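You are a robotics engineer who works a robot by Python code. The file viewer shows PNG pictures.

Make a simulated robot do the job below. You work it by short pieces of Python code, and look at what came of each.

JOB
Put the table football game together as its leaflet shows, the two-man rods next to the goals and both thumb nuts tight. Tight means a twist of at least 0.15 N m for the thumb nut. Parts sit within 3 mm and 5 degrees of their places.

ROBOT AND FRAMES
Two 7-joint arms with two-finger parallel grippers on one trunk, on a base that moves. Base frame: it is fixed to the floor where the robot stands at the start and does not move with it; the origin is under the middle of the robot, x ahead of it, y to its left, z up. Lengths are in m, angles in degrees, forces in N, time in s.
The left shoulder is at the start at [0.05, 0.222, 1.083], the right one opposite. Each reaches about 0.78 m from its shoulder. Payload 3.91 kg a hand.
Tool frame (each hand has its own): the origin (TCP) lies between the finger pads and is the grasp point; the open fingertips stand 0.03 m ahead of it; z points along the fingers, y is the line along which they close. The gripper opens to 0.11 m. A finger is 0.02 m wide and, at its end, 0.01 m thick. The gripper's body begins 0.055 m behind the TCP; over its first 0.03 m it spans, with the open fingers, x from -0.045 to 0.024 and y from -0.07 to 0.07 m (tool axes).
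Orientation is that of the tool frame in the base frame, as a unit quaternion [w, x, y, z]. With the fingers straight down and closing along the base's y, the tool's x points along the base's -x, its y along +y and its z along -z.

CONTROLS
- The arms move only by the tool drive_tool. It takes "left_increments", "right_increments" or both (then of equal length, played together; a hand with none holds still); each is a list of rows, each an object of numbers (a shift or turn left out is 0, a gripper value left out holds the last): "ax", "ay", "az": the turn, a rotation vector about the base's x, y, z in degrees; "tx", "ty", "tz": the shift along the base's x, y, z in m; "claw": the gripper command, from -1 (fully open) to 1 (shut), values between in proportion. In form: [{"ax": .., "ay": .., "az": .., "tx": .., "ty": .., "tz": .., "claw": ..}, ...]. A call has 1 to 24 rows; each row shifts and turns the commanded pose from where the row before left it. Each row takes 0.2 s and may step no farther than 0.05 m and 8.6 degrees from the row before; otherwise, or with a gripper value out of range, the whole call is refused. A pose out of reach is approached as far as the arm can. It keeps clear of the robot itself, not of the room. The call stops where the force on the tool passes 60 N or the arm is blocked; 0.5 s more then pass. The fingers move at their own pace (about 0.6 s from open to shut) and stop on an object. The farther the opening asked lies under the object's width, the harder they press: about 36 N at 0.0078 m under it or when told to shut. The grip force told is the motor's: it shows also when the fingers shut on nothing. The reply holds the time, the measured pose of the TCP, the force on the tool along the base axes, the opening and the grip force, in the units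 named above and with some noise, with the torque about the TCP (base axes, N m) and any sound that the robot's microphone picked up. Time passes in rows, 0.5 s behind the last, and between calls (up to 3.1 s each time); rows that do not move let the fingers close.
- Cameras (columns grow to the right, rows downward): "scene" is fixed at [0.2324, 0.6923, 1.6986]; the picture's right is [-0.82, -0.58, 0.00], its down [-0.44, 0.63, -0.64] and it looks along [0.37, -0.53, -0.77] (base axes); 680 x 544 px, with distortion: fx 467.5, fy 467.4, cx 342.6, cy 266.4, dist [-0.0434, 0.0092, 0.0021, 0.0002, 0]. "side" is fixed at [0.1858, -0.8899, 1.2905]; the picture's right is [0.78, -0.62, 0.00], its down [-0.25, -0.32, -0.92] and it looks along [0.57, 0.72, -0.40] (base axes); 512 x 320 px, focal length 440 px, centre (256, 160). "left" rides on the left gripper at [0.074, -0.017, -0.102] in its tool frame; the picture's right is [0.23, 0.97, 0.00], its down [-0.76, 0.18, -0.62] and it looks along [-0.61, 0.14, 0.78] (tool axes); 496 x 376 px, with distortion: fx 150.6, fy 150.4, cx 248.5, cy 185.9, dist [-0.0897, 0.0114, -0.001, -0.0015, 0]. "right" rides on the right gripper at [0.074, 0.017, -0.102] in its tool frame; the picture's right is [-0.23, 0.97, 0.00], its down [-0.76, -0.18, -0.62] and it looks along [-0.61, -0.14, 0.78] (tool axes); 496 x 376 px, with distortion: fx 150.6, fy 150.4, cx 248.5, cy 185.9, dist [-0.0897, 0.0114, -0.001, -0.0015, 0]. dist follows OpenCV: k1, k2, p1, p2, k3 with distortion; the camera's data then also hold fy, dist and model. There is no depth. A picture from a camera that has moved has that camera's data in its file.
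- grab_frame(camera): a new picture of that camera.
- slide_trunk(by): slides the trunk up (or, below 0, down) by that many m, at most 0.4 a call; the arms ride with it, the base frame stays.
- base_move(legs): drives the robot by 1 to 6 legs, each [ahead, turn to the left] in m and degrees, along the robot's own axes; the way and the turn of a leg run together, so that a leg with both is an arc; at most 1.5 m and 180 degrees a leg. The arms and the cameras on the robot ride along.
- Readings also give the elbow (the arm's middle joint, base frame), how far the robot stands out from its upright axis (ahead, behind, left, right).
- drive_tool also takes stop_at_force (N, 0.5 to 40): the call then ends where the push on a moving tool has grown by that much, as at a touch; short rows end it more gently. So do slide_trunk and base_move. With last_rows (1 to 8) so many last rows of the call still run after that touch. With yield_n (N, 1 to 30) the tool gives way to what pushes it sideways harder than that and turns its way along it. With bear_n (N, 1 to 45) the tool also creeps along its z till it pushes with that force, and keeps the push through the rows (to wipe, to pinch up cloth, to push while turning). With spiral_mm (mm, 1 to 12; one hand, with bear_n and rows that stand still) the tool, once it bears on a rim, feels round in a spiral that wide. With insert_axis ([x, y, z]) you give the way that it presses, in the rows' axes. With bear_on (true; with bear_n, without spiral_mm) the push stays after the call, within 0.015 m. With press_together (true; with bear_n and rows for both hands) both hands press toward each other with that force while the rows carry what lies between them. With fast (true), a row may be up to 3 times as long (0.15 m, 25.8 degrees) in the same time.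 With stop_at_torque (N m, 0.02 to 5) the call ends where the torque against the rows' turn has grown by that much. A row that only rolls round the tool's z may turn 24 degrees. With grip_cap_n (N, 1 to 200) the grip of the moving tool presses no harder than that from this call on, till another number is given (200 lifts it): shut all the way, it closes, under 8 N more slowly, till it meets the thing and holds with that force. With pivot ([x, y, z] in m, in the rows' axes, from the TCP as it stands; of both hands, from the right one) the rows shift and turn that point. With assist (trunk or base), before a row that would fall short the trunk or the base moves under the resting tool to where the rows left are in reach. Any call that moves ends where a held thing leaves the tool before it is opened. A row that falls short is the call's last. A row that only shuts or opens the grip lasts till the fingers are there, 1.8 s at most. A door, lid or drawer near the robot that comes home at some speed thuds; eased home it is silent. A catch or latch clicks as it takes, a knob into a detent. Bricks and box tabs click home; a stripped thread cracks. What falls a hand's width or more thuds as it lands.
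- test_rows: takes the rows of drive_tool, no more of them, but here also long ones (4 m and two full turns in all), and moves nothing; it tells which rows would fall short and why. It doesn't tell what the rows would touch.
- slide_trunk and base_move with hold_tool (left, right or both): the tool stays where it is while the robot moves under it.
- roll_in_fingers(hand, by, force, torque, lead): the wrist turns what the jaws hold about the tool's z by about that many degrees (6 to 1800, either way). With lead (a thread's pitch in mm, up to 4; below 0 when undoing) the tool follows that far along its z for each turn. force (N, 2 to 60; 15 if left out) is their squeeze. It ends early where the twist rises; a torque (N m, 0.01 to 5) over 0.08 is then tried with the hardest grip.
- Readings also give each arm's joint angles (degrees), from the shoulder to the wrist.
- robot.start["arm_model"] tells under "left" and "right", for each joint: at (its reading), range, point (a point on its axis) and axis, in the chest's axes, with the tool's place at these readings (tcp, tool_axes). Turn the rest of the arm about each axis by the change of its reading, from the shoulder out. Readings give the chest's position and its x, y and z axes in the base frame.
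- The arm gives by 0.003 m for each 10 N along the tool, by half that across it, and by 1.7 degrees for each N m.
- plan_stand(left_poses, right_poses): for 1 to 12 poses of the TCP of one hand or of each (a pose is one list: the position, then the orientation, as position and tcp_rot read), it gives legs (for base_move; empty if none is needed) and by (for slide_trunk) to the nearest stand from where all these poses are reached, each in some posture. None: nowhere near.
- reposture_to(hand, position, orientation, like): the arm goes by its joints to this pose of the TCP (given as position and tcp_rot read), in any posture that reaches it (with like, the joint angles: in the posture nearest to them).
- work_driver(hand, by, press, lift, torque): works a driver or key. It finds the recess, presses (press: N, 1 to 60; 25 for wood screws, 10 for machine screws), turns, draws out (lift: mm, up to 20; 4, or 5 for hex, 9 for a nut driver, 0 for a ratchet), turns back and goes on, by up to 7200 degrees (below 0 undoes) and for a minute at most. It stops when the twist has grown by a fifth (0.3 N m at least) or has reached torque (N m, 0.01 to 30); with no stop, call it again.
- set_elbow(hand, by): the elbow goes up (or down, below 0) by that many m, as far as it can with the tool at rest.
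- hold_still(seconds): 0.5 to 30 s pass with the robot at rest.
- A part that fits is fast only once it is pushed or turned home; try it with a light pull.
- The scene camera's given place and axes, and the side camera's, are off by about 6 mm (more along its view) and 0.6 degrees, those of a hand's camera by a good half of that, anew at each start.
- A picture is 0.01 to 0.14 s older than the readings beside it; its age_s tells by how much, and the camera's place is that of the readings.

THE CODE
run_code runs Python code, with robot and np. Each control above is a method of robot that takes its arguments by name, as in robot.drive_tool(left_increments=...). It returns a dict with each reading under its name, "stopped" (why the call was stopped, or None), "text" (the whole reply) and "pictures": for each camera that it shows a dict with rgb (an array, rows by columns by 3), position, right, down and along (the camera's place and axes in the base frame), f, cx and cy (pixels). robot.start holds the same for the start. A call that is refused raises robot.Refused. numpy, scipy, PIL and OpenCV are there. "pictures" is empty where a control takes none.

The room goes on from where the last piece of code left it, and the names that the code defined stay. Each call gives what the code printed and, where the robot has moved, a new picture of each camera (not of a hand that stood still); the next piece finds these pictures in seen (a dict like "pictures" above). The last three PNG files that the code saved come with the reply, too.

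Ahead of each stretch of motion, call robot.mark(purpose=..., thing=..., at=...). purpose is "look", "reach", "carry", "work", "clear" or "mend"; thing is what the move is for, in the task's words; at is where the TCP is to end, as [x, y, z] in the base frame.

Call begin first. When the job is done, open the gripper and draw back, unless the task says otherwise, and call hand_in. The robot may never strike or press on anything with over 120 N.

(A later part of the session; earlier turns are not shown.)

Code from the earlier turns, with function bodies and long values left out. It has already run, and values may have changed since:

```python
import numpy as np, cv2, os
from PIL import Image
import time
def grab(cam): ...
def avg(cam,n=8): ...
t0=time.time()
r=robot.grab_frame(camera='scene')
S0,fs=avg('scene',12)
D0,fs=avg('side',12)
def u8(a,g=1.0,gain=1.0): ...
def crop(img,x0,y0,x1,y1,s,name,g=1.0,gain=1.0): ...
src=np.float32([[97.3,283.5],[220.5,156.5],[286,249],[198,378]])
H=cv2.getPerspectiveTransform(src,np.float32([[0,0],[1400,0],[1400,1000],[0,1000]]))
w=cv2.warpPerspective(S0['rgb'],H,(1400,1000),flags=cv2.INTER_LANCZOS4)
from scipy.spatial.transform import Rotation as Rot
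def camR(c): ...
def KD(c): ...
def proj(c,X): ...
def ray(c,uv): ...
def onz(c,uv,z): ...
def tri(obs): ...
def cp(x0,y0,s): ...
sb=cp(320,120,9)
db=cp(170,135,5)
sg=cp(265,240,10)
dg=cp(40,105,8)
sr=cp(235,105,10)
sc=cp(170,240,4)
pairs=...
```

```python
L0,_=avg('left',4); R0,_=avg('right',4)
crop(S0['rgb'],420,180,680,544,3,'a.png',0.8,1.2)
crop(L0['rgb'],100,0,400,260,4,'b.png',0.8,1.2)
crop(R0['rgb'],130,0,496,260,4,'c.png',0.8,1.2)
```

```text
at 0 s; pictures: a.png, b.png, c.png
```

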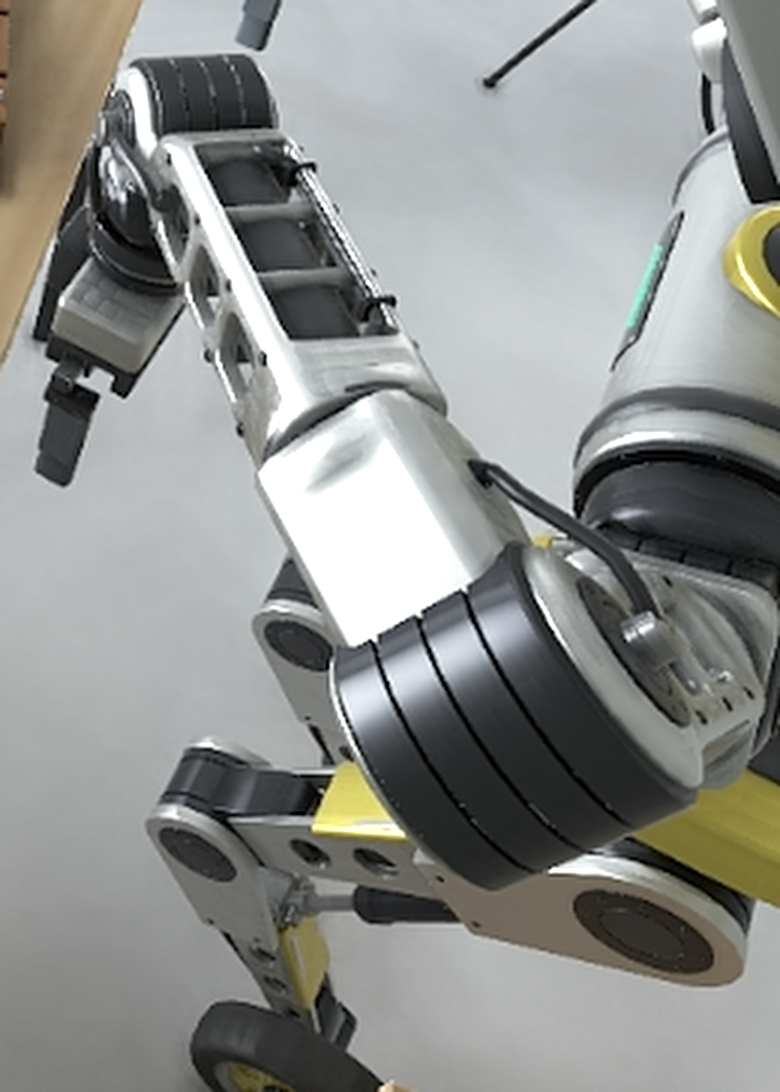

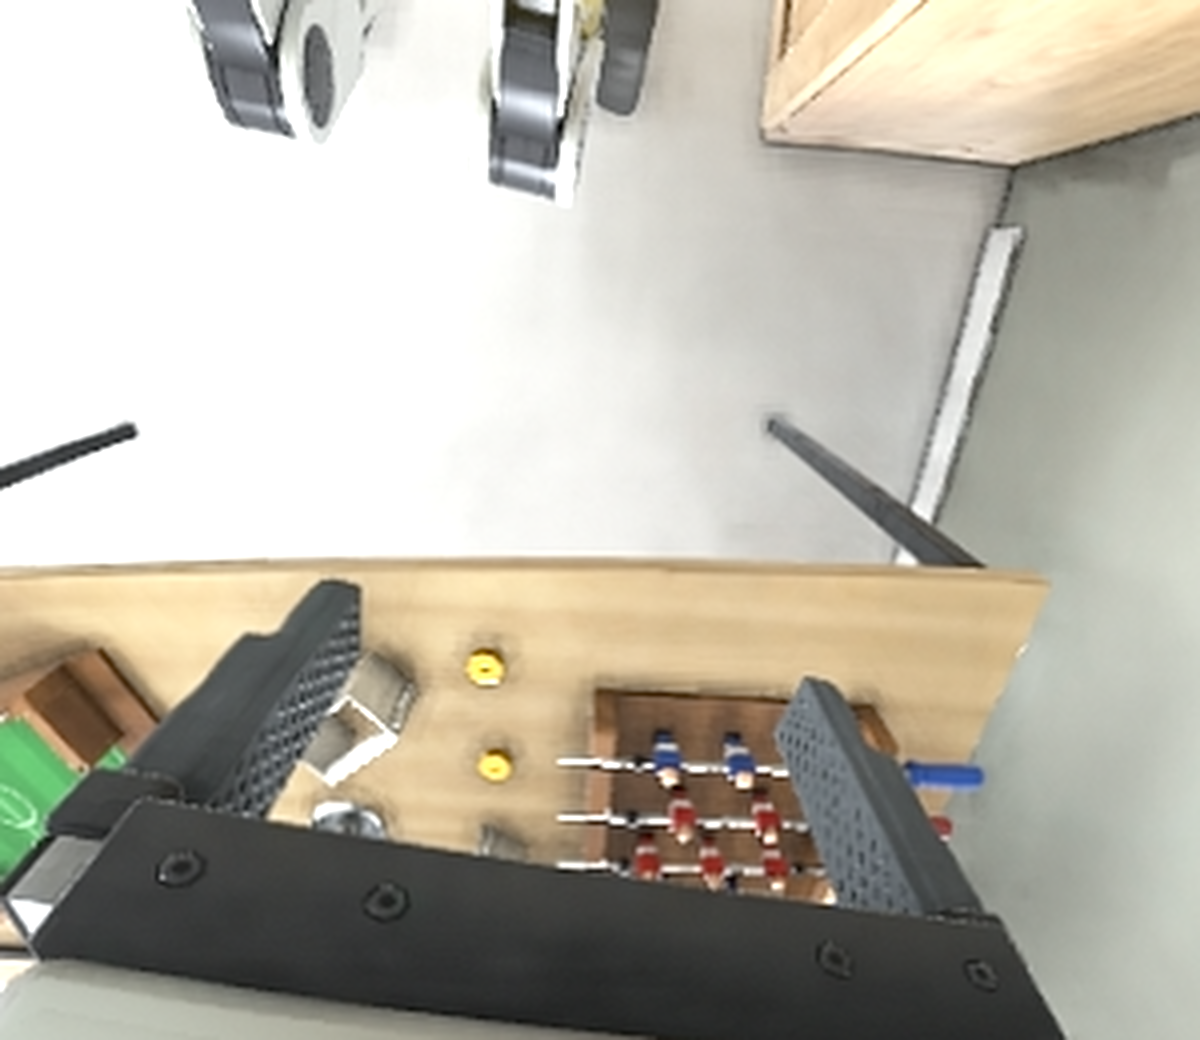

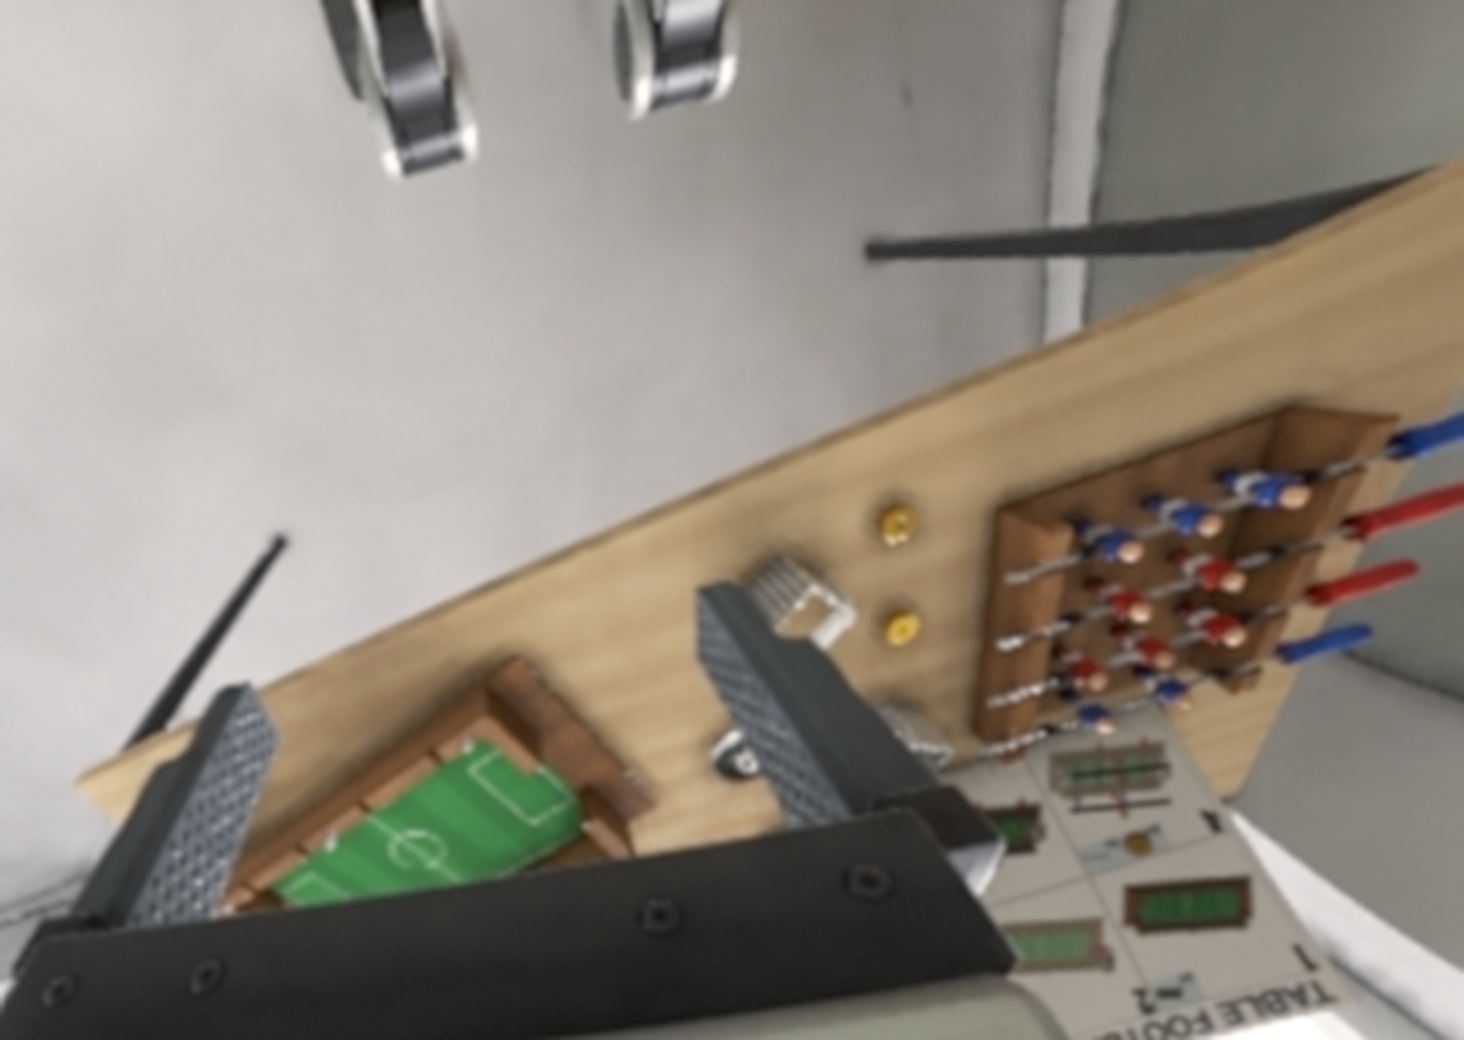

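```python
sa=cp(420,180,3); lb=cp(100,0,4); rc=cp(130,0,4)
print('Lknee front',tri([(L0,lb(522,190)),(R0,rc(685,100))]))
print('Rknee front',tri([(L0,lb(262,125)),(R0,rc(433,168))]))
print('Lknee inner disc',tri([(S0,sa(197,851)),(L0,lb(575,140))]))
print('Rknee inner disc',tri([(S0,sa(298,643)),(L0,lb(318,75))]))
print('table leg L',tri([(L0,lb(771,424)),(R0,rc(868,250))]))
print('table leg R',tri([(L0,lb(133,430)),(R0,rc(283,539))]))
print('nut1',tri([(L0,lb(485,667)),(R0,rc(897,524)),(S0,sg(1095,886))]))
print('nut2',tri([(L0,lb(494,764)),(R0,rc(901,628)),(S0,sg(711,748))]))
for y in (0,0.05,0.1,0.15,0.2,0.25):
    for nm,uv in dict(led=sa(645,285),waist=sa(575,480),hip=sa(540,540),hipdisc=sa(643,930),head=sa(692,45)).items():
        v=ray(S0,uv)[0]; p=S0['position']; print(y,nm,p+v*(y-p[1])/v[1],end=' | ')
    print()
for nm,uv in dict(a=(310,113),b=(477,153),c=(66,405),d=(329,533)).items(): print(nm,onz(S0,uv,0.763))
print('leaflet', tri([(S0,(97.3,283.5)),(D0,(165.3,50))]), tri([(S0,(220.5,156.5)),(D0,(259,65))]), tri([(S0,(286,249)),(D0,(227.5,162))]), onz(S0,(198,378),0.763))
def qdown(yaw):
    # fingers down, tool x axis pointing to azimuth yaw
    a=np.radians(yaw); x=np.array([np.cos(a),np.sin(a),0]); z=np.array([0,0,-1.]); return np.stack([x,np.cross(z,x),z],1)
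def R2q(R):
    q=Rot.from_matrix(R).as_quat(); return [float(q[3]),float(q[0]),float(q[1]),float(q[2])]
def q2R(q): return Rot.from_quat([q[1],q[2],q[3],q[0]]).as_matrix()
print(robot.plan_stand(right_poses=[[0.70,0.43,0.83]+R2q(qdown(280)),[0.832,-0.398,0.83]+R2q(qdown(208)),[1.095,-0.12,0.79]+R2q(qdown(103))])['text'])
print(robot.plan_stand(right_poses=[[1.064,-0.295,0.79]+R2q(qdown(103)),[1.095,-0.12,0.79]+R2q(qdown(103))])['text'])
```

```text
Lknee front (array([0.2037, 0.115 , 0.4633]), [array([ 0.02, -1.22]), array([0.18, 1.2 ])])
Rknee front (array([ 0.2009, -0.1243,  0.4484]), [array([-0.11, -0.66]), array([0.18, 0.55])])
Lknee inner disc (array([0.1495, 0.1503, 0.4065]), [array([-1.2 , -0.37]), array([-0.03, -1.05])])
Rknee inner disc (array([ 0.1499, -0.0913,  0.4053]), [array([-0.92, -0.09]), array([-0.3 , -0.91])])
table leg L (array([0.3847, 0.5409, 0.0127]), [array([ 0.14, -1.02]), array([0.19, 1.09])])
table leg R (array([ 0.6348, -0.5842,  0.013 ]), [array([-0.22, -0.93]), array([0.4 , 0.72])])
nut1 (array([0.5141, 0.1696, 0.7759]), [array([ 0.05, -1.18]), array([0.44, 0.06]), array([-0.88, -1.02])])
nut2 (array([0.6086, 0.189 , 0.7758]), [array([ 0.28, -0.89]), array([0.29, 0.19]), array([-0.41, -1.  ])])
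0 led [0.1097 0.     1.0872] | 0 waist [0.0726 0.     0.9099] | 0 hip [0.0651 0.     0.8373] | 0 hipdisc [-0.1985  0.      0.4264] | 0 head [0.158  0.     1.2428] | 
0.05 led [0.1186 0.05   1.1313] | 0.05 waist [0.0841 0.05   0.9669] | 0.05 hip [0.0772 0.05   0.8995] | 0.05 hipdisc [-0.1673  0.05    0.5183] | 0.05 head [0.1634 0.05   1.2757] | 
0.1 led [0.1274 0.1    1.1755] | 0.1 waist [0.0957 0.1    1.0238] | 0.1 hip [0.0892 0.1    0.9617] | 0.1 hipdisc [-0.1362  0.1     0.6102] | 0.1 head [0.1688 0.1    1.3086] | 
0.15 led [0.1363 0.15   1.2196] | 0.15 waist [0.1072 0.15   1.0808] | 0.15 hip [0.1013 0.15   1.0239] | 0.15 hipdisc [-0.1051  0.15    0.702 ] | 0.15 head [0.1741 0.15   1.3416] | 
0.2 led [0.1451 0.2    1.2638] | 0.2 waist [0.1187 0.2    1.1378] | 0.2 hip [0.1134 0.2    1.0861] | 0.2 hipdisc [-0.074   0.2     0.7939] | 0.2 head [0.1795 0.2    1.3745] | 
0.25 led [0.154 0.25  1.308] | 0.25 waist [0.1303 0.25   1.1947] | 0.25 hip [0.1255 0.25   1.1483] | 0.25 hipdisc [-0.0429  0.25    0.8858] | 0.25 head [0.1849 0.25   1.4074] | 
a [ 1.2011 -0.4758  0.763 ]
b [ 0.6036 -0.6057  0.763 ]
c [0.9436 0.702  0.763 ]
d [0.3476 0.571  0.763 ]
leaflet (array([0.9033, 0.5252, 1.0257]), [array([0.11, 0.19]), array([ 0.07, -0.09])]) (array([0.9924, 0.1176, 1.0251]), [array([-0.41, -1.02]), array([-0.49,  0.72])]) (array([0.8487, 0.0872, 0.7636]), [array([-0.76, -1.23]), array([-0.95,  0.93])]) [0.7596 0.4934 0.763 ]
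legs: [[0.0, -11.3], [0.3824, 0.0], [0.0, 101.3]]
by: -0.2
legs: [[0.0, -33.7], [0.5408, 0.0], [0.0, 93.7]]
by: -0.2
at 0 s; pictures: scene, side
```

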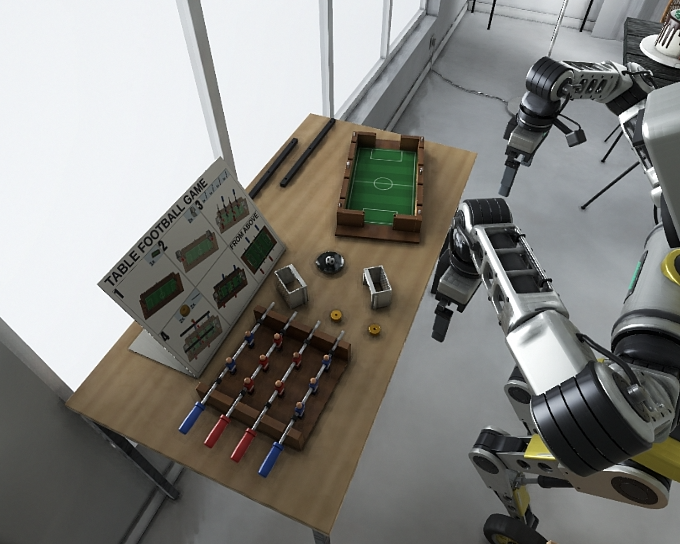

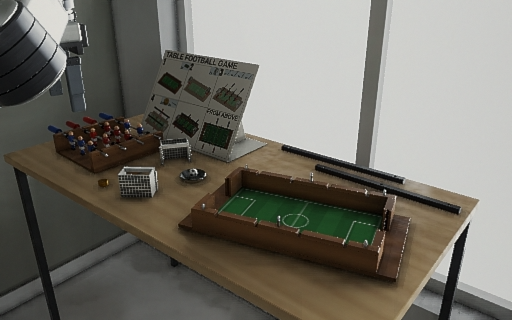

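```python
AM=robot.start['arm_model']
def fk(hand,q,full=False):
    m=AM[hand]; R=np.eye(3); t=np.zeros(3); pts=[]; axs=[]
    for i in range(7):
        p=np.array(m['point'][i]); a=np.array(m['axis'][i]); a=a/np.linalg.norm(a)
        pts.append(R@p+t); axs.append(R@a)
        Ri=Rot.from_rotvec(a*np.radians(q[i]-m['at'][i])).as_matrix()
        t=R@(p-Ri@p)+t; R=R@Ri
    p=R@np.array(m['tcp'])+t; Rt=R@np.array(m['tool_axes']).T
    return (p,Rt,np.array(pts),np.array(axs)) if full else (p,Rt)
def ik(hand,p,R,q0,it=60,qref=None):
    lim=np.array(AM[hand]['range']); q=np.array(q0,float); lo=lim[:,0]+3; hi=lim[:,1]-3
    for k in range(it):
        pc,Rc,pts,axs=fk(hand,q,True)
        e=np.r_[p-pc,0.2*Rot.from_matrix(R@Rc.T).as_rotvec()]
        if np.linalg.norm(e)<2e-4 and k>4: break
        J=np.vstack([np.cross(axs,pc-pts).T,0.2*axs.T])
        Ji=J.T@np.linalg.inv(J@J.T+1e-4*np.eye(6))
        n=np.linalg.norm(e); 
        if n>0.05: e=e*0.05/n
        mid=(lo+hi)/2; g=-((q-mid)/(hi-lo)*2)**5*0.15
        dq=Ji@e+(np.eye(7)-Ji@J)@g*(k<it-15)
        q=np.clip(q+np.degrees(dq),lo,hi)
    pc,Rc,pts,axs=fk(hand,q,True)
    return q,np.linalg.norm(p-pc),np.degrees(np.linalg.norm(Rot.from_matrix(R@Rc.T).as_rotvec())),pts
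def Rz(d): return Rot.from_euler('z',d,degrees=True).as_matrix()
TA=12.27
def t2w(u,v,z=0): return Rz(TA)@np.array([u,v,z])
def w2t(p): return Rz(-TA)@np.array(p)
print(fk('left',AM['left']['at'],True)[2])
print('tripod',onz(S0,(583,207),0),onz(S0,(602,160),0), 'cabinet',onz(L0,lb(765,135),0),onz(L0,lb(1012,165),0))
print('window base',[w2t(onz(S0,uv,0)) for uv in [(432,68),(390,128),(110,520)]])
def chain(hand,B,hd,zc,poses,q0,verbose=True):
    q=np.array(q0,float); out=[]
    pc,Rc=fk(hand,q); pw=Rz(hd)@pc+[B[0],B[1],zc]; yaw=np.degrees(np.arctan2(*(Rz(hd)@Rc)[1::-1,0]))%360
    for nm,p,y in poses:
        p=np.array(p); n=int(max(np.linalg.norm(p-pw)/0.06,abs(y-yaw)/15))+1; worst=0
        for s in np.arange(1,n+1)/n:
            pp=pw+(p-pw)*s; yy=yaw+(y-yaw)*s
            q,e,a,pts=ik(hand,Rz(-hd)@(pp-[B[0],B[1],zc]),Rz(-hd)@qdown(yy),q,30); worst=max(worst,e+a*0.003)
        pw=p; yaw=y
        if verbose: print(f'{nm:10s} yaw {y:5.0f} err {e*1000:5.1f} {a:4.1f} worst {worst*1000:5.1f} q',np.round(q),'d %.3f'%np.linalg.norm(pts[5]-pts[1]),'elb',np.round(Rz(hd)@pts[3]+[B[0],B[1],zc],2))
    return q
PC=np.array([0.773,-0.285,0.773]); PA=117.7
def pp(a,b,z): return np.array([PC[0],PC[1],0])+Rz(PA)@np.array([a,b,0])+[0,0,z]
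for a in (0.205,-0.205,0.1275,-0.1275): print(a,pp(a,0,0.83),w2t(pp(a,0,0.83)))
print(w2t(pp(0,0.108,0)),w2t(pp(0,-0.108,0)))
th=-52; S=np.array([0.48,-0.18]); Bt=S-(Rz(th)@[0.05,0.222,0])[:2]; B=t2w(*Bt)[:2]; hd=th+TA; print(Bt,B,hd)
poses=[('goalB',(0.745,0.2,0.83),246),('far',pp(-0.205,0,0.84),117.7),
('rod1',(0.70,0.41,0.84),280),('slot1',pp(-0.1275,0,0.84),208),
('rod4',(0.53,0.40,0.84),100),('slot4',pp(0.1275,0,0.84),208),
('rail1',(1.06,-0.28,0.795),103),('near',pp(0,0.108,0.86),117.7),('rail2',(1.09,-0.11,0.795),103),('far',pp(0,-0.108,0.86),117.7),('nut',(0.513,0.17,0.795),180)]
for zc in (1.083,1.0):
    print(zc); chain('left',B,hd,zc,poses,AM['left']['at'])
```

```text
[[0.05   0.1578 0.    ]
 [0.05   0.2222 0.    ]
 [0.0733 0.2863 0.0576]
 [0.1446 0.4263 0.1959]
 [0.216  0.3646 0.1969]
 [0.3408 0.216  0.1712]
 [0.3408 0.216  0.1162]]
tripod [ 0.2373 -1.5599  0.    ] [ 0.2657 -2.0465  0.    ] cabinet [0.0174 0.3919 0.    ] [-0.0575  0.768   0.    ]
window base [array([ 1.0683, -2.7345,  0.    ]), array([ 1.0987, -1.86  ,  0.    ]), array([1.2119, 0.6203, 0.    ])]
0.205 [ 0.6777 -0.1035  0.83  ] [ 0.6402 -0.2452  0.83  ]
-0.205 [ 0.8683 -0.4665  0.83  ] [ 0.7493 -0.6404  0.83  ]
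0.1275 [ 0.7137 -0.1721  0.83  ] [ 0.6609 -0.3199  0.83  ]
-0.1275 [ 0.8323 -0.3979  0.83  ] [ 0.7287 -0.5657  0.83  ]
[ 0.5907 -0.4715  0.    ] [ 0.7989 -0.414   0.    ]
[ 0.2743 -0.2773] [ 0.3269 -0.2127] -39.730000000000004
1.083
goalB      yaw   246 err   0.0  0.0 worst  10.2 q [ -55.   32.   79.  110.   65. -107.   67.] d 0.368 elb [0.47 0.19 0.94]
far        yaw   118 err 168.2 21.2 worst 231.9 q [-63. 144.  50.  68. 120. -63.  14.] d 0.507 elb [ 0.79 -0.09  1.18]
rod1       yaw   280 err   0.0  0.0 worst 132.1 q [  69.  133. -114.   62.  124.  -65.   58.] d 0.523 elb [0.52 0.22 1.14]
slot1      yaw   208 err   0.0  0.0 worst   0.1 q [ 72.  35. -73.  84.  75. -95. 114.] d 0.462 elb [ 0.79 -0.11  1.01]
rod4       yaw   100 err  32.9  4.8 worst  76.5 q [  55.  144. -133.   79.  148.  -47. -147.] d 0.476 elb [0.47 0.2  1.2 ]
slot4      yaw   208 err   0.0  0.0 worst 105.4 q [-31. 142.  -1. 141.  93. -32. 131.] d 0.235 elb [ 0.73 -0.02  1.27]
rail1      yaw   103 err 203.0 20.5 worst 264.5 q [-63. 144.  37.  40. 135. -66. -43.] d 0.564 elb [ 0.79 -0.09  1.18]
near       yaw   118 err   9.3  1.8 worst 158.9 q [-63. 144.  54. 123.  98. -62.  57.] d 0.313 elb [ 0.79 -0.1   1.19]
rail2      yaw   103 err 169.7 18.6 worst 225.5 q [-63. 133.  28.  36. 142. -66. -64.] d 0.569 elb [ 0.79 -0.03  1.16]
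far        yaw   118 err   0.1  0.0 worst 103.4 q [-48. 131.  24. 103. 113. -56.   9.] d 0.397 elb [ 0.77 -0.01  1.2 ]
nut        yaw   180 err   7.4  1.7 worst 124.7 q [  34.  144. -139.  135.   24.   -1.   68.] d 0.263 elb [0.52 0.16 1.27]
1.0
goalB      yaw   246 err  12.0  3.8 worst  56.3 q [ -63.   38.   93.  111.   77. -112.   72.] d 0.363 elb [0.48 0.21 0.9 ]
far        yaw   118 err 135.3 17.8 worst 188.7 q [-63. 144.  57.  65. 119. -75.  13.] d 0.514 elb [ 0.79 -0.1   1.1 ]
rod1       yaw   280 err   9.3  2.7 worst  78.5 q [ -63.   46.  111.   62.   53. -112.   57.] d 0.521 elb [0.52 0.21 0.92]
slot1      yaw   208 err  34.1  5.1 worst  49.4 q [-63. 144.  58.  85. 113. -74. 112.] d 0.458 elb [ 0.79 -0.1   1.1 ]
rod4       yaw   100 err  33.3  7.5 worst  64.5 q [ -63.   20.  117.   80.   61. -112. -132.] d 0.475 elb [0.39 0.18 0.88]
slot4      yaw   208 err   3.3  0.6 worst  93.4 q [-24. 105.  27. 141. 101. -81. 125.] d 0.233 elb [0.73 0.11 1.07]
rail1      yaw   103 err 144.5 15.9 worst 192.2 q [-63. 144.  40.  34. 133. -77. -45.] d 0.572 elb [ 0.79 -0.09  1.1 ]
near       yaw   118 err   0.3  0.1 worst  62.5 q [-51. 144.  57. 123. 113. -68.  51.] d 0.316 elb [ 0.77 -0.08  1.15]
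rail2      yaw   103 err 104.8 12.0 worst 140.8 q [-63. 134.  30.  31. 138. -77. -64.] d 0.575 elb [ 0.79 -0.04  1.08]
far        yaw   118 err   0.0  0.0 worst   0.2 q [-39. 128.  30. 102. 117. -70.   7.] d 0.399 elb [0.76 0.02 1.14]
nut        yaw   180 err  87.1 22.8 worst 155.6 q [  19.  144. -132.  140.  161.  -18.  -74.] d 0.238 elb [0.56 0.13 1.21]
at 0 s; pictures: none, as the robot has not moved
```

```python
qn,e,a,pts=ik('left',np.array([0.34,0.216,-0.02]),qdown(180),[100,45,-85,105,62,-100,60],80); print(qn,e,a,pts[3])
poses=[('goalA',(0.567,0.076,0.90),229),('goalA',(0.567,0.076,0.83),229),('goalA',(0.567,0.076,0.90),229),('near',pp(0.205,0,0.91),297.7),('near',pp(0.205,0,0.84),297.7),('goalB',(0.745,0.2,0.83),246),('far',pp(-0.205,0,0.84),117.7),
('rod1',(0.70,0.41,0.84),280),('slot1',pp(-0.1275,0,0.84),208),
('rod4',(0.53,0.40,0.84),100),('slot4',pp(0.1275,0,0.84),208),
('rail1',(1.06,-0.28,0.795),103),('near',pp(0,0.108,0.86),117.7),('rail2',(1.09,-0.11,0.795),103),('far',pp(0,-0.108,0.86),117.7),('nut',(0.513,0.17,0.795),180)]
for zc in (1.083,1.0):
    print(zc); chain('left',B,hd,zc,poses,qn)
```

```text
[ 110.1711   55.9155  -77.8985  117.9384  114.6452 -109.2456   67.5157] 4.039146491380378e-05 0.01975956202313245 [0.2202 0.4578 0.0671]
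1.083
goalA      yaw   229 err 130.7  9.7 worst 159.9 q [ 94. 144. -87. 141.  93. -95.  76.] d 0.233 elb [0.45 0.22 1.07]
goalA      yaw   229 err  85.0  8.0 worst 109.2 q [  25.  144. -115.  141.   45.  -15.  113.] d 0.233 elb [0.55 0.14 1.29]
goalA      yaw   229 err  84.5  4.9 worst 100.6 q [ -19.  144. -108.  141.   73.   27.   89.] d 0.233 elb [0.68 0.03 1.3 ]
near       yaw   298 err  79.8 13.3 worst 175.6 q [  0. 144. -28. 141. 126. -25. 169.] d 0.233 elb [0.64 0.06 1.32]
near       yaw   298 err  62.3 17.6 worst 126.3 q [-32. 144. -28. 141. 161.   7. 144.] d 0.233 elb [ 0.73 -0.02  1.27]
goalB      yaw   246 err   0.0  0.0 worst  79.0 q [ 40. 135. -97. 110. 117. -41.  66.] d 0.368 elb [0.55 0.18 1.23]
far        yaw   118 err   0.0  0.0 worst   0.1 q [ 78.  19. -77.  56.  76. -91.  13.] d 0.536 elb [ 0.78 -0.19  1.03]
rod1       yaw   280 err   0.0  0.0 worst   0.1 q [  75.  135. -111.   62.  116.  -68.   60.] d 0.523 elb [0.5  0.22 1.13]
slot1      yaw   208 err   0.0  0.0 worst   0.1 q [ 73.  35. -75.  84.  76. -94. 114.] d 0.462 elb [ 0.8  -0.11  1.01]
rod4       yaw   100 err  32.9  4.8 worst  76.3 q [  55.  144. -133.   79.  148.  -47. -147.] d 0.476 elb [0.47 0.2  1.2 ]
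slot4      yaw   208 err   0.0  0.0 worst 105.4 q [-31. 142.  -1. 141.  93. -32. 131.] d 0.235 elb [ 0.73 -0.02  1.27]
rail1      yaw   103 err 203.0 20.5 worst 264.5 q [-63. 144.  37.  40. 135. -66. -43.] d 0.564 elb [ 0.79 -0.09  1.18]
near       yaw   118 err   9.3  1.8 worst 158.9 q [-63. 144.  54. 123.  98. -62.  57.] d 0.313 elb [ 0.79 -0.1   1.19]
rail2      yaw   103 err 169.7 18.6 worst 225.5 q [-63. 133.  28.  36. 142. -66. -64.] d 0.569 elb [ 0.79 -0.03  1.16]
far        yaw   118 err   0.1  0.0 worst 103.4 q [-48. 131.  24. 103. 113. -56.   9.] d 0.397 elb [ 0.77 -0.01  1.2 ]
nut        yaw   180 err   7.4  1.7 worst 124.7 q [  34.  144. -139.  135.   24.   -1.   68.] d 0.263 elb [0.52 0.16 1.27]
1.0
goalA      yaw   229 err 115.9 22.1 worst 182.1 q [ 108.  144.  -51.  141.  127. -112.   85.] d 0.233 elb [0.45 0.21 0.94]
goalA      yaw   229 err 134.9 11.2 worst 189.4 q [ 111.  144.  -77.  141.  100. -112.   78.] d 0.233 elb [0.46 0.21 0.92]
goalA      yaw   229 err 115.9 22.1 worst 188.4 q [ 108.  144.  -51.  141.  127. -112.   85.] d 0.233 elb [0.45 0.21 0.94]
near       yaw   298 err  44.0  9.2 worst 121.6 q [ 26. 144. -20. 141. 138. -59. 169.] d 0.233 elb [0.55 0.12 1.22]
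near       yaw   298 err  77.1 12.3 worst 114.0 q [  6. 144. -27. 141. 129. -31. 169.] d 0.233 elb [0.62 0.07 1.24]
goalB      yaw   246 err   1.5  0.2 worst 105.2 q [ 71. 144. -86. 111. 102. -78.  72.] d 0.363 elb [0.46 0.21 1.07]
far        yaw   118 err   0.0  0.0 worst   0.1 q [ 91.  20. -85.  57.  88. -95.  14.] d 0.534 elb [ 0.78 -0.19  1.01]
rod1       yaw   280 err   0.0  0.0 worst  26.1 q [ 75. 139. -93.  62. 107. -84.  62.] d 0.522 elb [0.49 0.22 1.06]
slot1      yaw   208 err   0.0  0.0 worst  36.0 q [ 87.  36. -80.  85.  87. -98. 116.] d 0.460 elb [ 0.8  -0.11  0.99]
rod4       yaw   100 err 183.2 28.6 worst 382.8 q [  62.  144. -109.   93.  119.  -67. -131.] d 0.431 elb [0.47 0.2  1.1 ]
slot4      yaw   208 err   2.6  0.6 worst 211.8 q [  56.   80.  -46.  141.   95. -101.  128.] d 0.233 elb [0.74 0.11 0.97]
rail1      yaw   103 err   1.6  0.4 worst   3.0 q [ 88.  23. -77.   8.  78. -89. -53.] d 0.587 elb [ 0.79 -0.18  0.99]
near       yaw   118 err   0.0  0.0 worst   0.1 q [ 98.  43. -88. 123.  99. -93.  58.] d 0.316 elb [ 0.8  -0.08  1.03]
rail2      yaw   103 err   0.0  0.0 worst   0.1 q [ 87.  46. -85.  20.  87. -89. -64.] d 0.584 elb [ 0.81 -0.06  0.99]
far        yaw   118 err   0.0  0.0 worst   0.0 q [ 94.  66. -86. 102.  93. -97.  14.] d 0.399 elb [0.78 0.04 1.01]
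nut        yaw   180 err  87.1 22.8 worst 155.6 q [  19.  144. -132.  140.  161.  -18.  -73.] d 0.238 elb [0.56 0.13 1.21]
at 0 s; pictures: none, as the robot has not moved
```

```python
_,fs=avg('left',6)
for f in fs: print(f['position'],f['right'],f['along'],f['age_s'])
print({k:v for k,v in fs[0].items() if k!='rgb'})
for q in ([0,0,0,0,0,0,0],[-10,12,0,30,0,0,0],[-10,12,0,30,0,20,0],[-10,12,0,30,0,-20,0],[-15,14,0,35,-90,0,0]):
    p,R,pts,_=fk('right',q,True); print(q,p,R[:,0],R[:,2],pts[3],pts[5])
def rows_between(p0,R0,p1,R1,n):
    d=(np.array(p1)-p0)/n; r=np.degrees(Rot.from_matrix(R1@R0.T).as_rotvec())/n
    return [dict(tx=d[0],ty=d[1],tz=d[2],ax=r[0],ay=r[1],az=r[2]) for i in range(n)]
r=robot.test_rows(right_increments=[dict(tx=-0.15,ty=-0.2,tz=-0.2),dict(tx=-0.2,ty=-0.03,tz=-0.45)]); print(r['text']); print(r.keys())
r=robot.test_rows(left_increments=[dict(tx=0.22,ty=-0.14,tz=-0.15),dict(tz=-0.08)]); print(r['text'])
```

```text
[0.2684 0.1982 1.167 ] [-0.2266  0.974  -0.0018] [ 0.6081  0.1401 -0.7814] 0.09
[0.2684 0.1982 1.167 ] [-0.2266  0.974  -0.0018] [ 0.6081  0.1401 -0.7814] 0.09
[0.2684 0.1982 1.167 ] [-0.2266  0.974  -0.0018] [ 0.6081  0.1401 -0.7814] 0.09
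[0.2684 0.1982 1.167 ] [-0.2266  0.974  -0.0018] [ 0.6081  0.1401 -0.7814] 0.09
[0.2684 0.1982 1.167 ] [-0.2266  0.974  -0.0018] [ 0.6081  0.1401 -0.7814] 0.09
[0.2684 0.1982 1.167 ] [-0.2266  0.974  -0.0018] [ 0.6081  0.1401 -0.7814] 0.09
{'position': array([0.2684, 0.1982, 1.167 ]), 'right': array([-0.2266,  0.974 , -0.0018]), 'down': array([0.7608, 0.1782, 0.6241]), 'along': array([ 0.6081,  0.1401, -0.7814]), 'f': 150.6, 'cx': 248.5, 'cy': 185.9, 'fy': 150.4, 'dist': array([-0.0897,  0.0114, -0.001 , -0.0015,  0.    ]), 'model': 'radial', 'age_s': 0.09}
[0, 0, 0, 0, 0, 0, 0] [ 0.0499 -0.2222 -0.7757] [-1.     -0.0001  0.    ] [-0.      0.0001 -1.    ] [ 0.0699 -0.2222 -0.2976] [ 0.0499 -0.2222 -0.5857]
[-10, 12, 0, 30, 0, 0, 0] [ 0.1654 -0.3722 -0.7371] [-0.9378 -0.1041 -0.3312] [ 0.3453 -0.1799 -0.9211] [ 0.0191 -0.284  -0.2902] [ 0.0997 -0.338  -0.5621]
[-10, 12, 0, 30, 0, 20, 0] [ 0.2223 -0.3634 -0.705 ] [-0.7632 -0.1593 -0.6263] [ 0.6452 -0.1335 -0.7523] [ 0.0191 -0.284  -0.2902] [ 0.0997 -0.338  -0.5621]
[-10, 12, 0, 30, 0, -20, 0] [ 0.1005 -0.3769 -0.7481] [-0.9993 -0.0363  0.0038] [ 0.0037 -0.2046 -0.9788] [ 0.0191 -0.284  -0.2902] [ 0.0997 -0.338  -0.5621]
[-15, 14, 0, 35, -90, 0, 0] [ 0.1423 -0.3916 -0.7286] [ 0.0627 -0.9703  0.2337] [ 0.3482 -0.1981 -0.9162] [-0.0055 -0.2942 -0.2841] [ 0.0761 -0.354  -0.5546]
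right hand would fall short: row 1, 2 (row 1: joint 4 at its end (1 is at the shoulder); short by 0.024 m and 0.0 degrees; no clear posture reaches the last pose from here; it does with the base 0.1 m ahead and 0.0 to the left; it does with the tool turned by [-15.0, 0.0, 0.0] degrees about the base axes; with assist the robot looks for a place from which the rows are in reach)
dict_keys(['stopped', 'text', 'right hand would fall short', 'pictures'])
left hand would fall short: row 1, 2 (row 1: joint 1, 2 at its end (1 is at the shoulder); short by 0.134 m and 0.0 degrees; another posture of the arm reaches the last pose; with assist the robot looks for a place from which the rows are in reach)
at 0 s; pictures: scene, side
```

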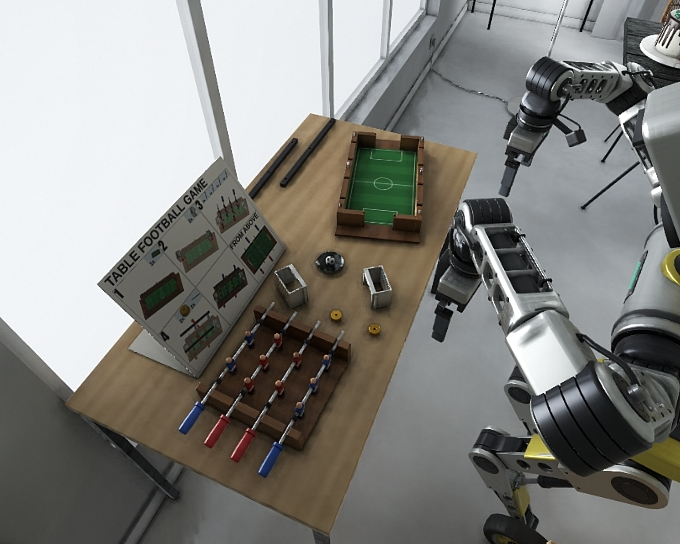

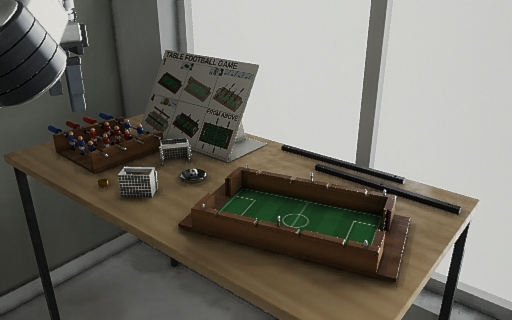

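```python
qL,e,a,pts=ik('left',np.array([0.314,0.371,0.99-1.083]),qdown(176.5),[100,60,-85,105,100,-100,20],80); print(qL,e,a,pts[3])
qR=[-20,9,0,32,0,-12,0]
pR,RR,pts,_=fk('right',qR,True); print(pR,RR,pts[3],pts[5])
for s in np.linspace(0,1,7):
    q=np.array(AM['right']['at'])*(1-s)+s*np.array(qR); p,R,pts,_=fk('right',q,True); print('R',p+[0,0,1.083],R[:,2],pts[3])
for s in np.linspace(0,1,7):
    q=np.array(AM['left']['at'])*(1-s)+s*qL; p,R,pts,_=fk('left',q,True); print('L',p+[0,0,1.083],R[:,2],pts[3])
import inspect
print([m for m in dir(robot) if not m.startswith('_')])
```

```text
[ 104.4182   87.4387  -84.1199  122.1617  101.6792 -106.6926   32.987 ] 3.706696614406578e-05 0.012879496635066323 [0.0815 0.5186 0.0103]
[ 0.0103 -0.3366 -0.7539] [[-0.9986 -0.0536  0.0039]
 [-0.0536  0.9877 -0.1469]
 [ 0.004  -0.1469 -0.9892]] [-0.0318 -0.2687 -0.283 ] [ 0.0095 -0.3086 -0.566 ]
R [ 0.3827 -0.1284  1.1097] [ 0.0007  0.0018 -1.    ] [ 0.2712 -0.3787  0.1247]
R [ 0.4109 -0.0278  1.086 ] [-0.2867  0.599  -0.7476] [ 0.3126 -0.3596  0.0335]
R [0.4854 0.0105 1.0763] [-0.2318  0.9611 -0.1501] [ 0.3143 -0.3408 -0.071 ]
R [ 0.5962 -0.0404  0.9815] [0.295  0.9182 0.2644] [ 0.2729 -0.3224 -0.171 ]
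R [ 0.622  -0.1598  0.7445] [0.8494 0.5261 0.0432] [ 0.1927 -0.3043 -0.2488]
R [ 0.4238 -0.2833  0.4587] [ 0.7824  0.0611 -0.6198] [ 0.0853 -0.2865 -0.2891]
R [ 0.0103 -0.3366  0.3291] [ 0.0039 -0.1469 -0.9892] [-0.0318 -0.2687 -0.283 ]
L [0.3408 0.2159 1.0642] [ 0.     -0.0003 -1.    ] [0.1446 0.4263 0.1959]
L [0.3291 0.3102 1.082 ] [ 0.0767  0.0435 -0.9961] [0.0713 0.4575 0.1822]
L [0.3028 0.375  1.0738] [ 0.1013  0.0095 -0.9948] [0.0196 0.4834 0.1408]
L [0.2851 0.4042 1.045 ] [ 0.0964 -0.0655 -0.9932] [-0.0012  0.5029  0.0869]
L [0.2851 0.4036 1.0133] [ 0.0677 -0.1244 -0.9899] [0.0091 0.5152 0.0384]
L [0.2978 0.387  0.9931] [ 0.0268 -0.1126 -0.9933] [0.0417 0.5202 0.0102]
L [0.314 0.371 0.99 ] [ 0.0002 -0.0001 -1.    ] [0.0815 0.5186 0.0103]
['Refused', 'start']
at 0 s; pictures: none, as the robot has not moved
```

```python
qL,e,a,pts=ik('left',np.array([0.357,0.238,0.99-1.083]),qdown(159.5),[130,55,-100,110,80,-85,20],12); print(qL,e,a,pts[3])
for s in np.linspace(0,1,7):
    q=np.array(AM['left']['at'])*(1-s)+s*qL; p,R,pts,_=fk('left',q,True); print('L',p+[0,0,1.083],R[:,2],pts[3])
from scipy.interpolate import CubicSpline, PchipInterpolator
def path_rows(p0,R0,wps,step=0.03,astep=6.0,ease=True,nmin=2,n=None):
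    """smooth rows through waypoints: each (pos, rotvec-deg relative to R0 or None)"""
    P=np.array([p0]+[w[0] for w in wps],float)
    V=[np.zeros(3)]
    for w in wps: V.append(np.array(w[1],float) if w[1] is not None else V[-1])
    V=np.array(V)
    seg=np.maximum(np.maximum(np.linalg.norm(np.diff(P,axis=0),axis=1)/step,np.linalg.norm(np.diff(V,axis=0),axis=1)/astep),1e-3)
    s=np.r_[0,np.cumsum(seg)]
    f=PchipInterpolator(s,np.c_[P,V])
    if n is None: n=max(nmin,int(np.ceil(s[-1]))+(2 if ease else 0))
    w=np.ones(n)
    if ease and n>=5: w[0]=w[-1]=0.35; w[1]=w[-2]=0.75
    elif ease and n>=3: w[0]=w[-1]=0.6
    ss=np.r_[0,np.cumsum(w)]/w.sum()*s[-1]; Y=f(ss); rows=[]
    for i in range(n):
        d=Y[i+1,:3]-Y[i,:3]
        r=np.degrees((Rot.from_rotvec(np.radians(Y[i+1,3:]))*Rot.from_rotvec(np.radians(Y[i,3:])).inv()).as_rotvec())
        rows.append(dict(tx=float(d[0]),ty=float(d[1]),tz=float(d[2]),ax=float(r[0]),ay=float(r[1]),az=float(r[2])))
    return rows
pr0=np.array([0.382,-0.128,1.110])
for wps in ([((0.33,-0.36,0.90),(0,0,-15)),((0.17,-0.40,0.55),(-4,0,-10)),((0.02,-0.35,0.35),(-8,0,0))],
            [((0.32,-0.30,0.88),(0,0,0)),((0.16,-0.36,0.55),(-4,0,0)),((0.02,-0.35,0.36),(-8,0,0))]):
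    rows=path_rows(pr0,None,wps,step=0.044); print(len(rows),max(np.linalg.norm([r['tx'],r['ty'],r['tz']]) for r in rows))
    print(robot.test_rows(right_increments=rows)['text'])
```

```text
[ 120.1431   61.1419 -104.7214  121.2067  108.3056  -92.8789   38.1808] 9.707079713492242e-05 0.008772553619171347 [0.1913 0.4736 0.0763]
L [0.3408 0.2159 1.0642] [ 0.     -0.0003 -1.    ] [0.1446 0.4263 0.1959]
L [0.3309 0.3122 1.0751] [ 0.0967 -0.0694 -0.9929] [0.064  0.4713 0.1635]
L [0.3157 0.356  1.0497] [ 0.1394 -0.2195 -0.9656] [0.0255 0.5029 0.0979]
L [0.3201 0.3434 1.013 ] [ 0.1179 -0.3668 -0.9228] [0.039  0.5185 0.0323]
L [0.3359 0.2961 0.9904] [ 0.0388 -0.412  -0.9104] [ 0.0914  0.5176 -0.0009]
L [0.348  0.2497 0.9842] [-0.0267 -0.2888 -0.957 ] [0.1532 0.5016 0.0153]
L [0.3569 0.238  0.99  ] [ 0.  0. -1.] [0.1913 0.4736 0.0763]
24 0.049479047539151104
right hand would fall short: row 22, 23, 24 (row 22: joint 5 at its end (1 is at the shoulder); short by 0.036 m and 2.0 degrees; no clear posture reaches the last pose from here; it does with the base 0.2 m ahead and 0.0 to the left and the trunk moved by -0.15; with assist the robot looks for a place from which the rows are in reach)
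23 0.045230492297992794
right hand would fall short: row 20, 21, 22, 23 (row 20: joint 5 at its end (1 is at the shoulder); short by 0.025 m and 1.0 degrees; no clear posture reaches the last pose from here; it does with the base 0.2 m ahead and 0.0 to the left and the trunk moved by -0.15; with assist the robot looks for a place from which the rows are in reach)
at 0 s; pictures: scene, side
```

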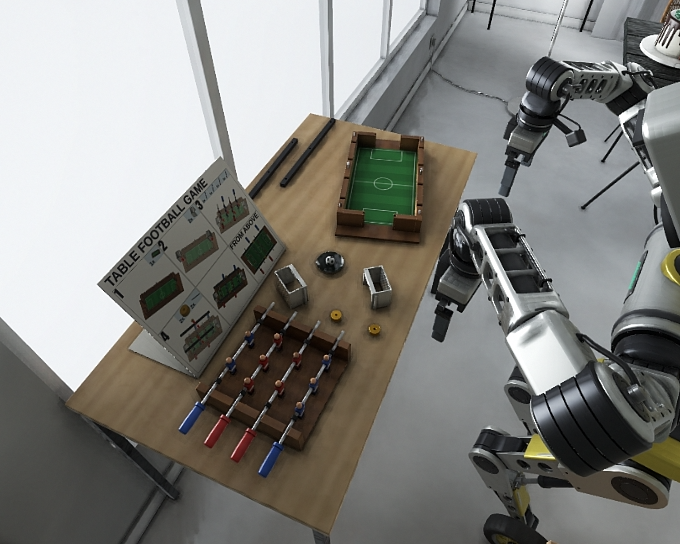

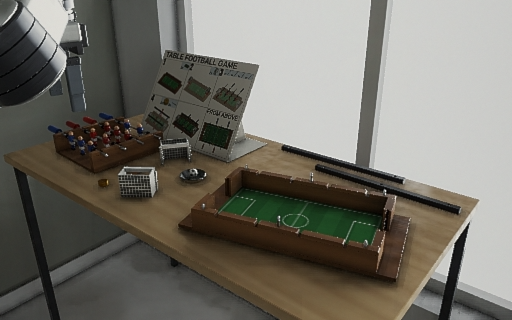

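```python
for wps in ([((0.32,-0.36,0.90),(0,0,-15)),((0.17,-0.44,0.60),(-10,5,-30)),((0.02,-0.44,0.43),(-20,15,-40))],
            [((0.32,-0.36,0.90),(0,0,-15)),((0.17,-0.44,0.60),(-10,10,-15)),((0.0,-0.42,0.43),(-20,25,-15))],
            [((0.32,-0.36,0.90),(0,0,-15)),((0.17,-0.46,0.62),(-10,0,-30)),((0.0,-0.50,0.50),(-25,0,-50))],
            [((0.32,-0.36,0.90),(0,0,-15)),((0.17,-0.42,0.60),(-5,0,-30)),((0.02,-0.42,0.45),(-5,0,-60))]):
    rows=path_rows(pr0,None,wps,step=0.042); print(len(rows),max(np.linalg.norm([r['tx'],r['ty'],r['tz']]) for r in rows))
    print(robot.test_rows(right_increments=rows)['text'])
```

```text
24 0.04398315925117882
every row is in reach
24 0.044679277538770955
every row is in reach
23 0.04381568998544145
right hand would fall short: row 23 (row 23: joint 5 at its end (1 is at the shoulder); short by 0.014 m and 2.0 degrees; another posture of the arm reaches the last pose; with assist the robot looks for a place from which the rows are in reach)
23 0.045945739453642845
every row is in reach
at 0 s; pictures: scene, side
```

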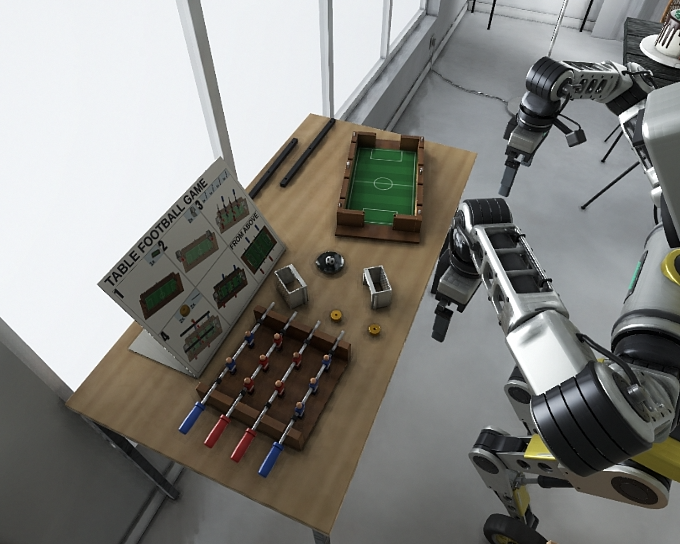

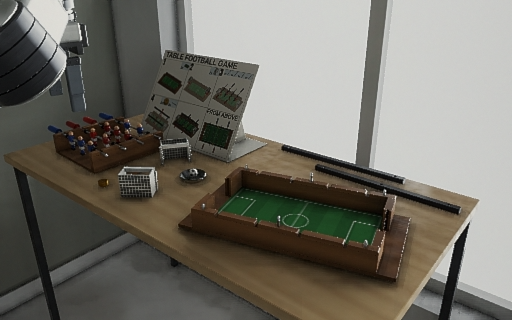

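```python
LOG=[]; VIEWS={}
def show(r,hand='left'):
    global st
    st=r; LOG.append(r)
    print(r['text'])
    return r
rows=path_rows(pr0,None,[((0.32,-0.36,0.90),(0,0,-15)),((0.17,-0.42,0.60),(-5,0,-30)),((0.02,-0.42,0.45),(-5,0,-60))],step=0.042)
robot.mark(purpose='clear',thing='idle right arm, out of the way of the table',at=[0.02,-0.42,0.45])
r=show(robot.drive_tool(right_increments=rows))
robot.mark(purpose='reach',thing='first goal',at=[0.567,0.076,0.99])
r=show(robot.reposture_to(hand='left',position=[0.357,0.238,1.0],orientation=R2q(qdown(159.5)),like=[120,58,-102,120,105,-95,38]))
```

```text
t: 5.7
left_position: [0.34, 0.2169, 1.0637]
left_tcp_rot: [0.001, 0.0, 1.0, 0.001]
left_contact_force: [-0.5, 0.1, -1.0]
left_moment: [-0.05, -0.02, -0.02]
left_gripper_width: 0.1098
left_gripper_force: 0.0
left_joint angles: [-21.9, 134.1, 43.7, 117.5, 131.8, -82.5, 49.9]
left_elbow: [0.1452, 0.4278, 1.276]
right_position: [0.0179, -0.4199, 0.4499]
right_tcp_rot: [-0.001, 0.501, 0.864, -0.041]
right_contact_force: [0.3, -0.6, -0.4]
right_moment: [-0.02, 0.02, 0.01]
right_gripper_width: 0.1103
right_gripper_force: 0.1
right_joint angles: [-27.5, 56.4, -51.9, 78.0, -164.2, 23.0, -64.9]
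right_elbow: [-0.0197, -0.4612, 0.92]
right joints allow a turn about the tool's z of: [250.0, -100.0]
trunk travel left (down, up): [-0.325, 0.157]
robot x, y, heading: [-0.003, 0.0015, -0.1]
stands out: [0.389, 0.293, 0.499, 0.529]
chest position: [0.0003, 0.0012, 1.0823]
chest axes: [[1.0, 0.0, 0.0], [0.0, 1.0, 0.0], [0.0, 0.0, 1.0]]
t: 10.7
left_position: [0.3581, 0.2374, 1.0]
left_tcp_rot: [-0.001, 0.177, 0.984, -0.002]
left_contact_force: [-0.1, -0.1, 0.2]
left_moment: [0.02, 0.01, -0.01]
left_gripper_width: 0.1098
left_gripper_force: 0.0
left_joint angles: [116.7, 61.2, -98.5, 120.2, 108.8, -96.5, 38.8]
left_elbow: [0.1951, 0.4716, 1.1498]
right_position: [0.018, -0.4204, 0.4494]
right_tcp_rot: [0.0, 0.501, 0.864, -0.041]
right_contact_force: [-0.1, -0.9, -0.1]
right_moment: [0.02, 0.01, 0.0]
right_gripper_width: 0.1103
right_gripper_force: 0.1
right_joint angles: [-27.8, 56.5, -51.5, 78.2, -164.0, 23.1, -65.3]
right_elbow: [-0.0178, -0.4596, 0.9191]
trunk travel left (down, up): [-0.325, 0.157]
robot x, y, heading: [-0.003, 0.0015, -0.1]
stands out: [0.405, 0.293, 0.537, 0.53]
chest position: [-0.0003, -0.0003, 1.0809]
chest axes: [[1.0, 0.0, 0.0001], [0.0, 1.0, 0.0], [-0.0001, 0.0, 1.0]]
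at 11 s; pictures: scene, right, left, side
```

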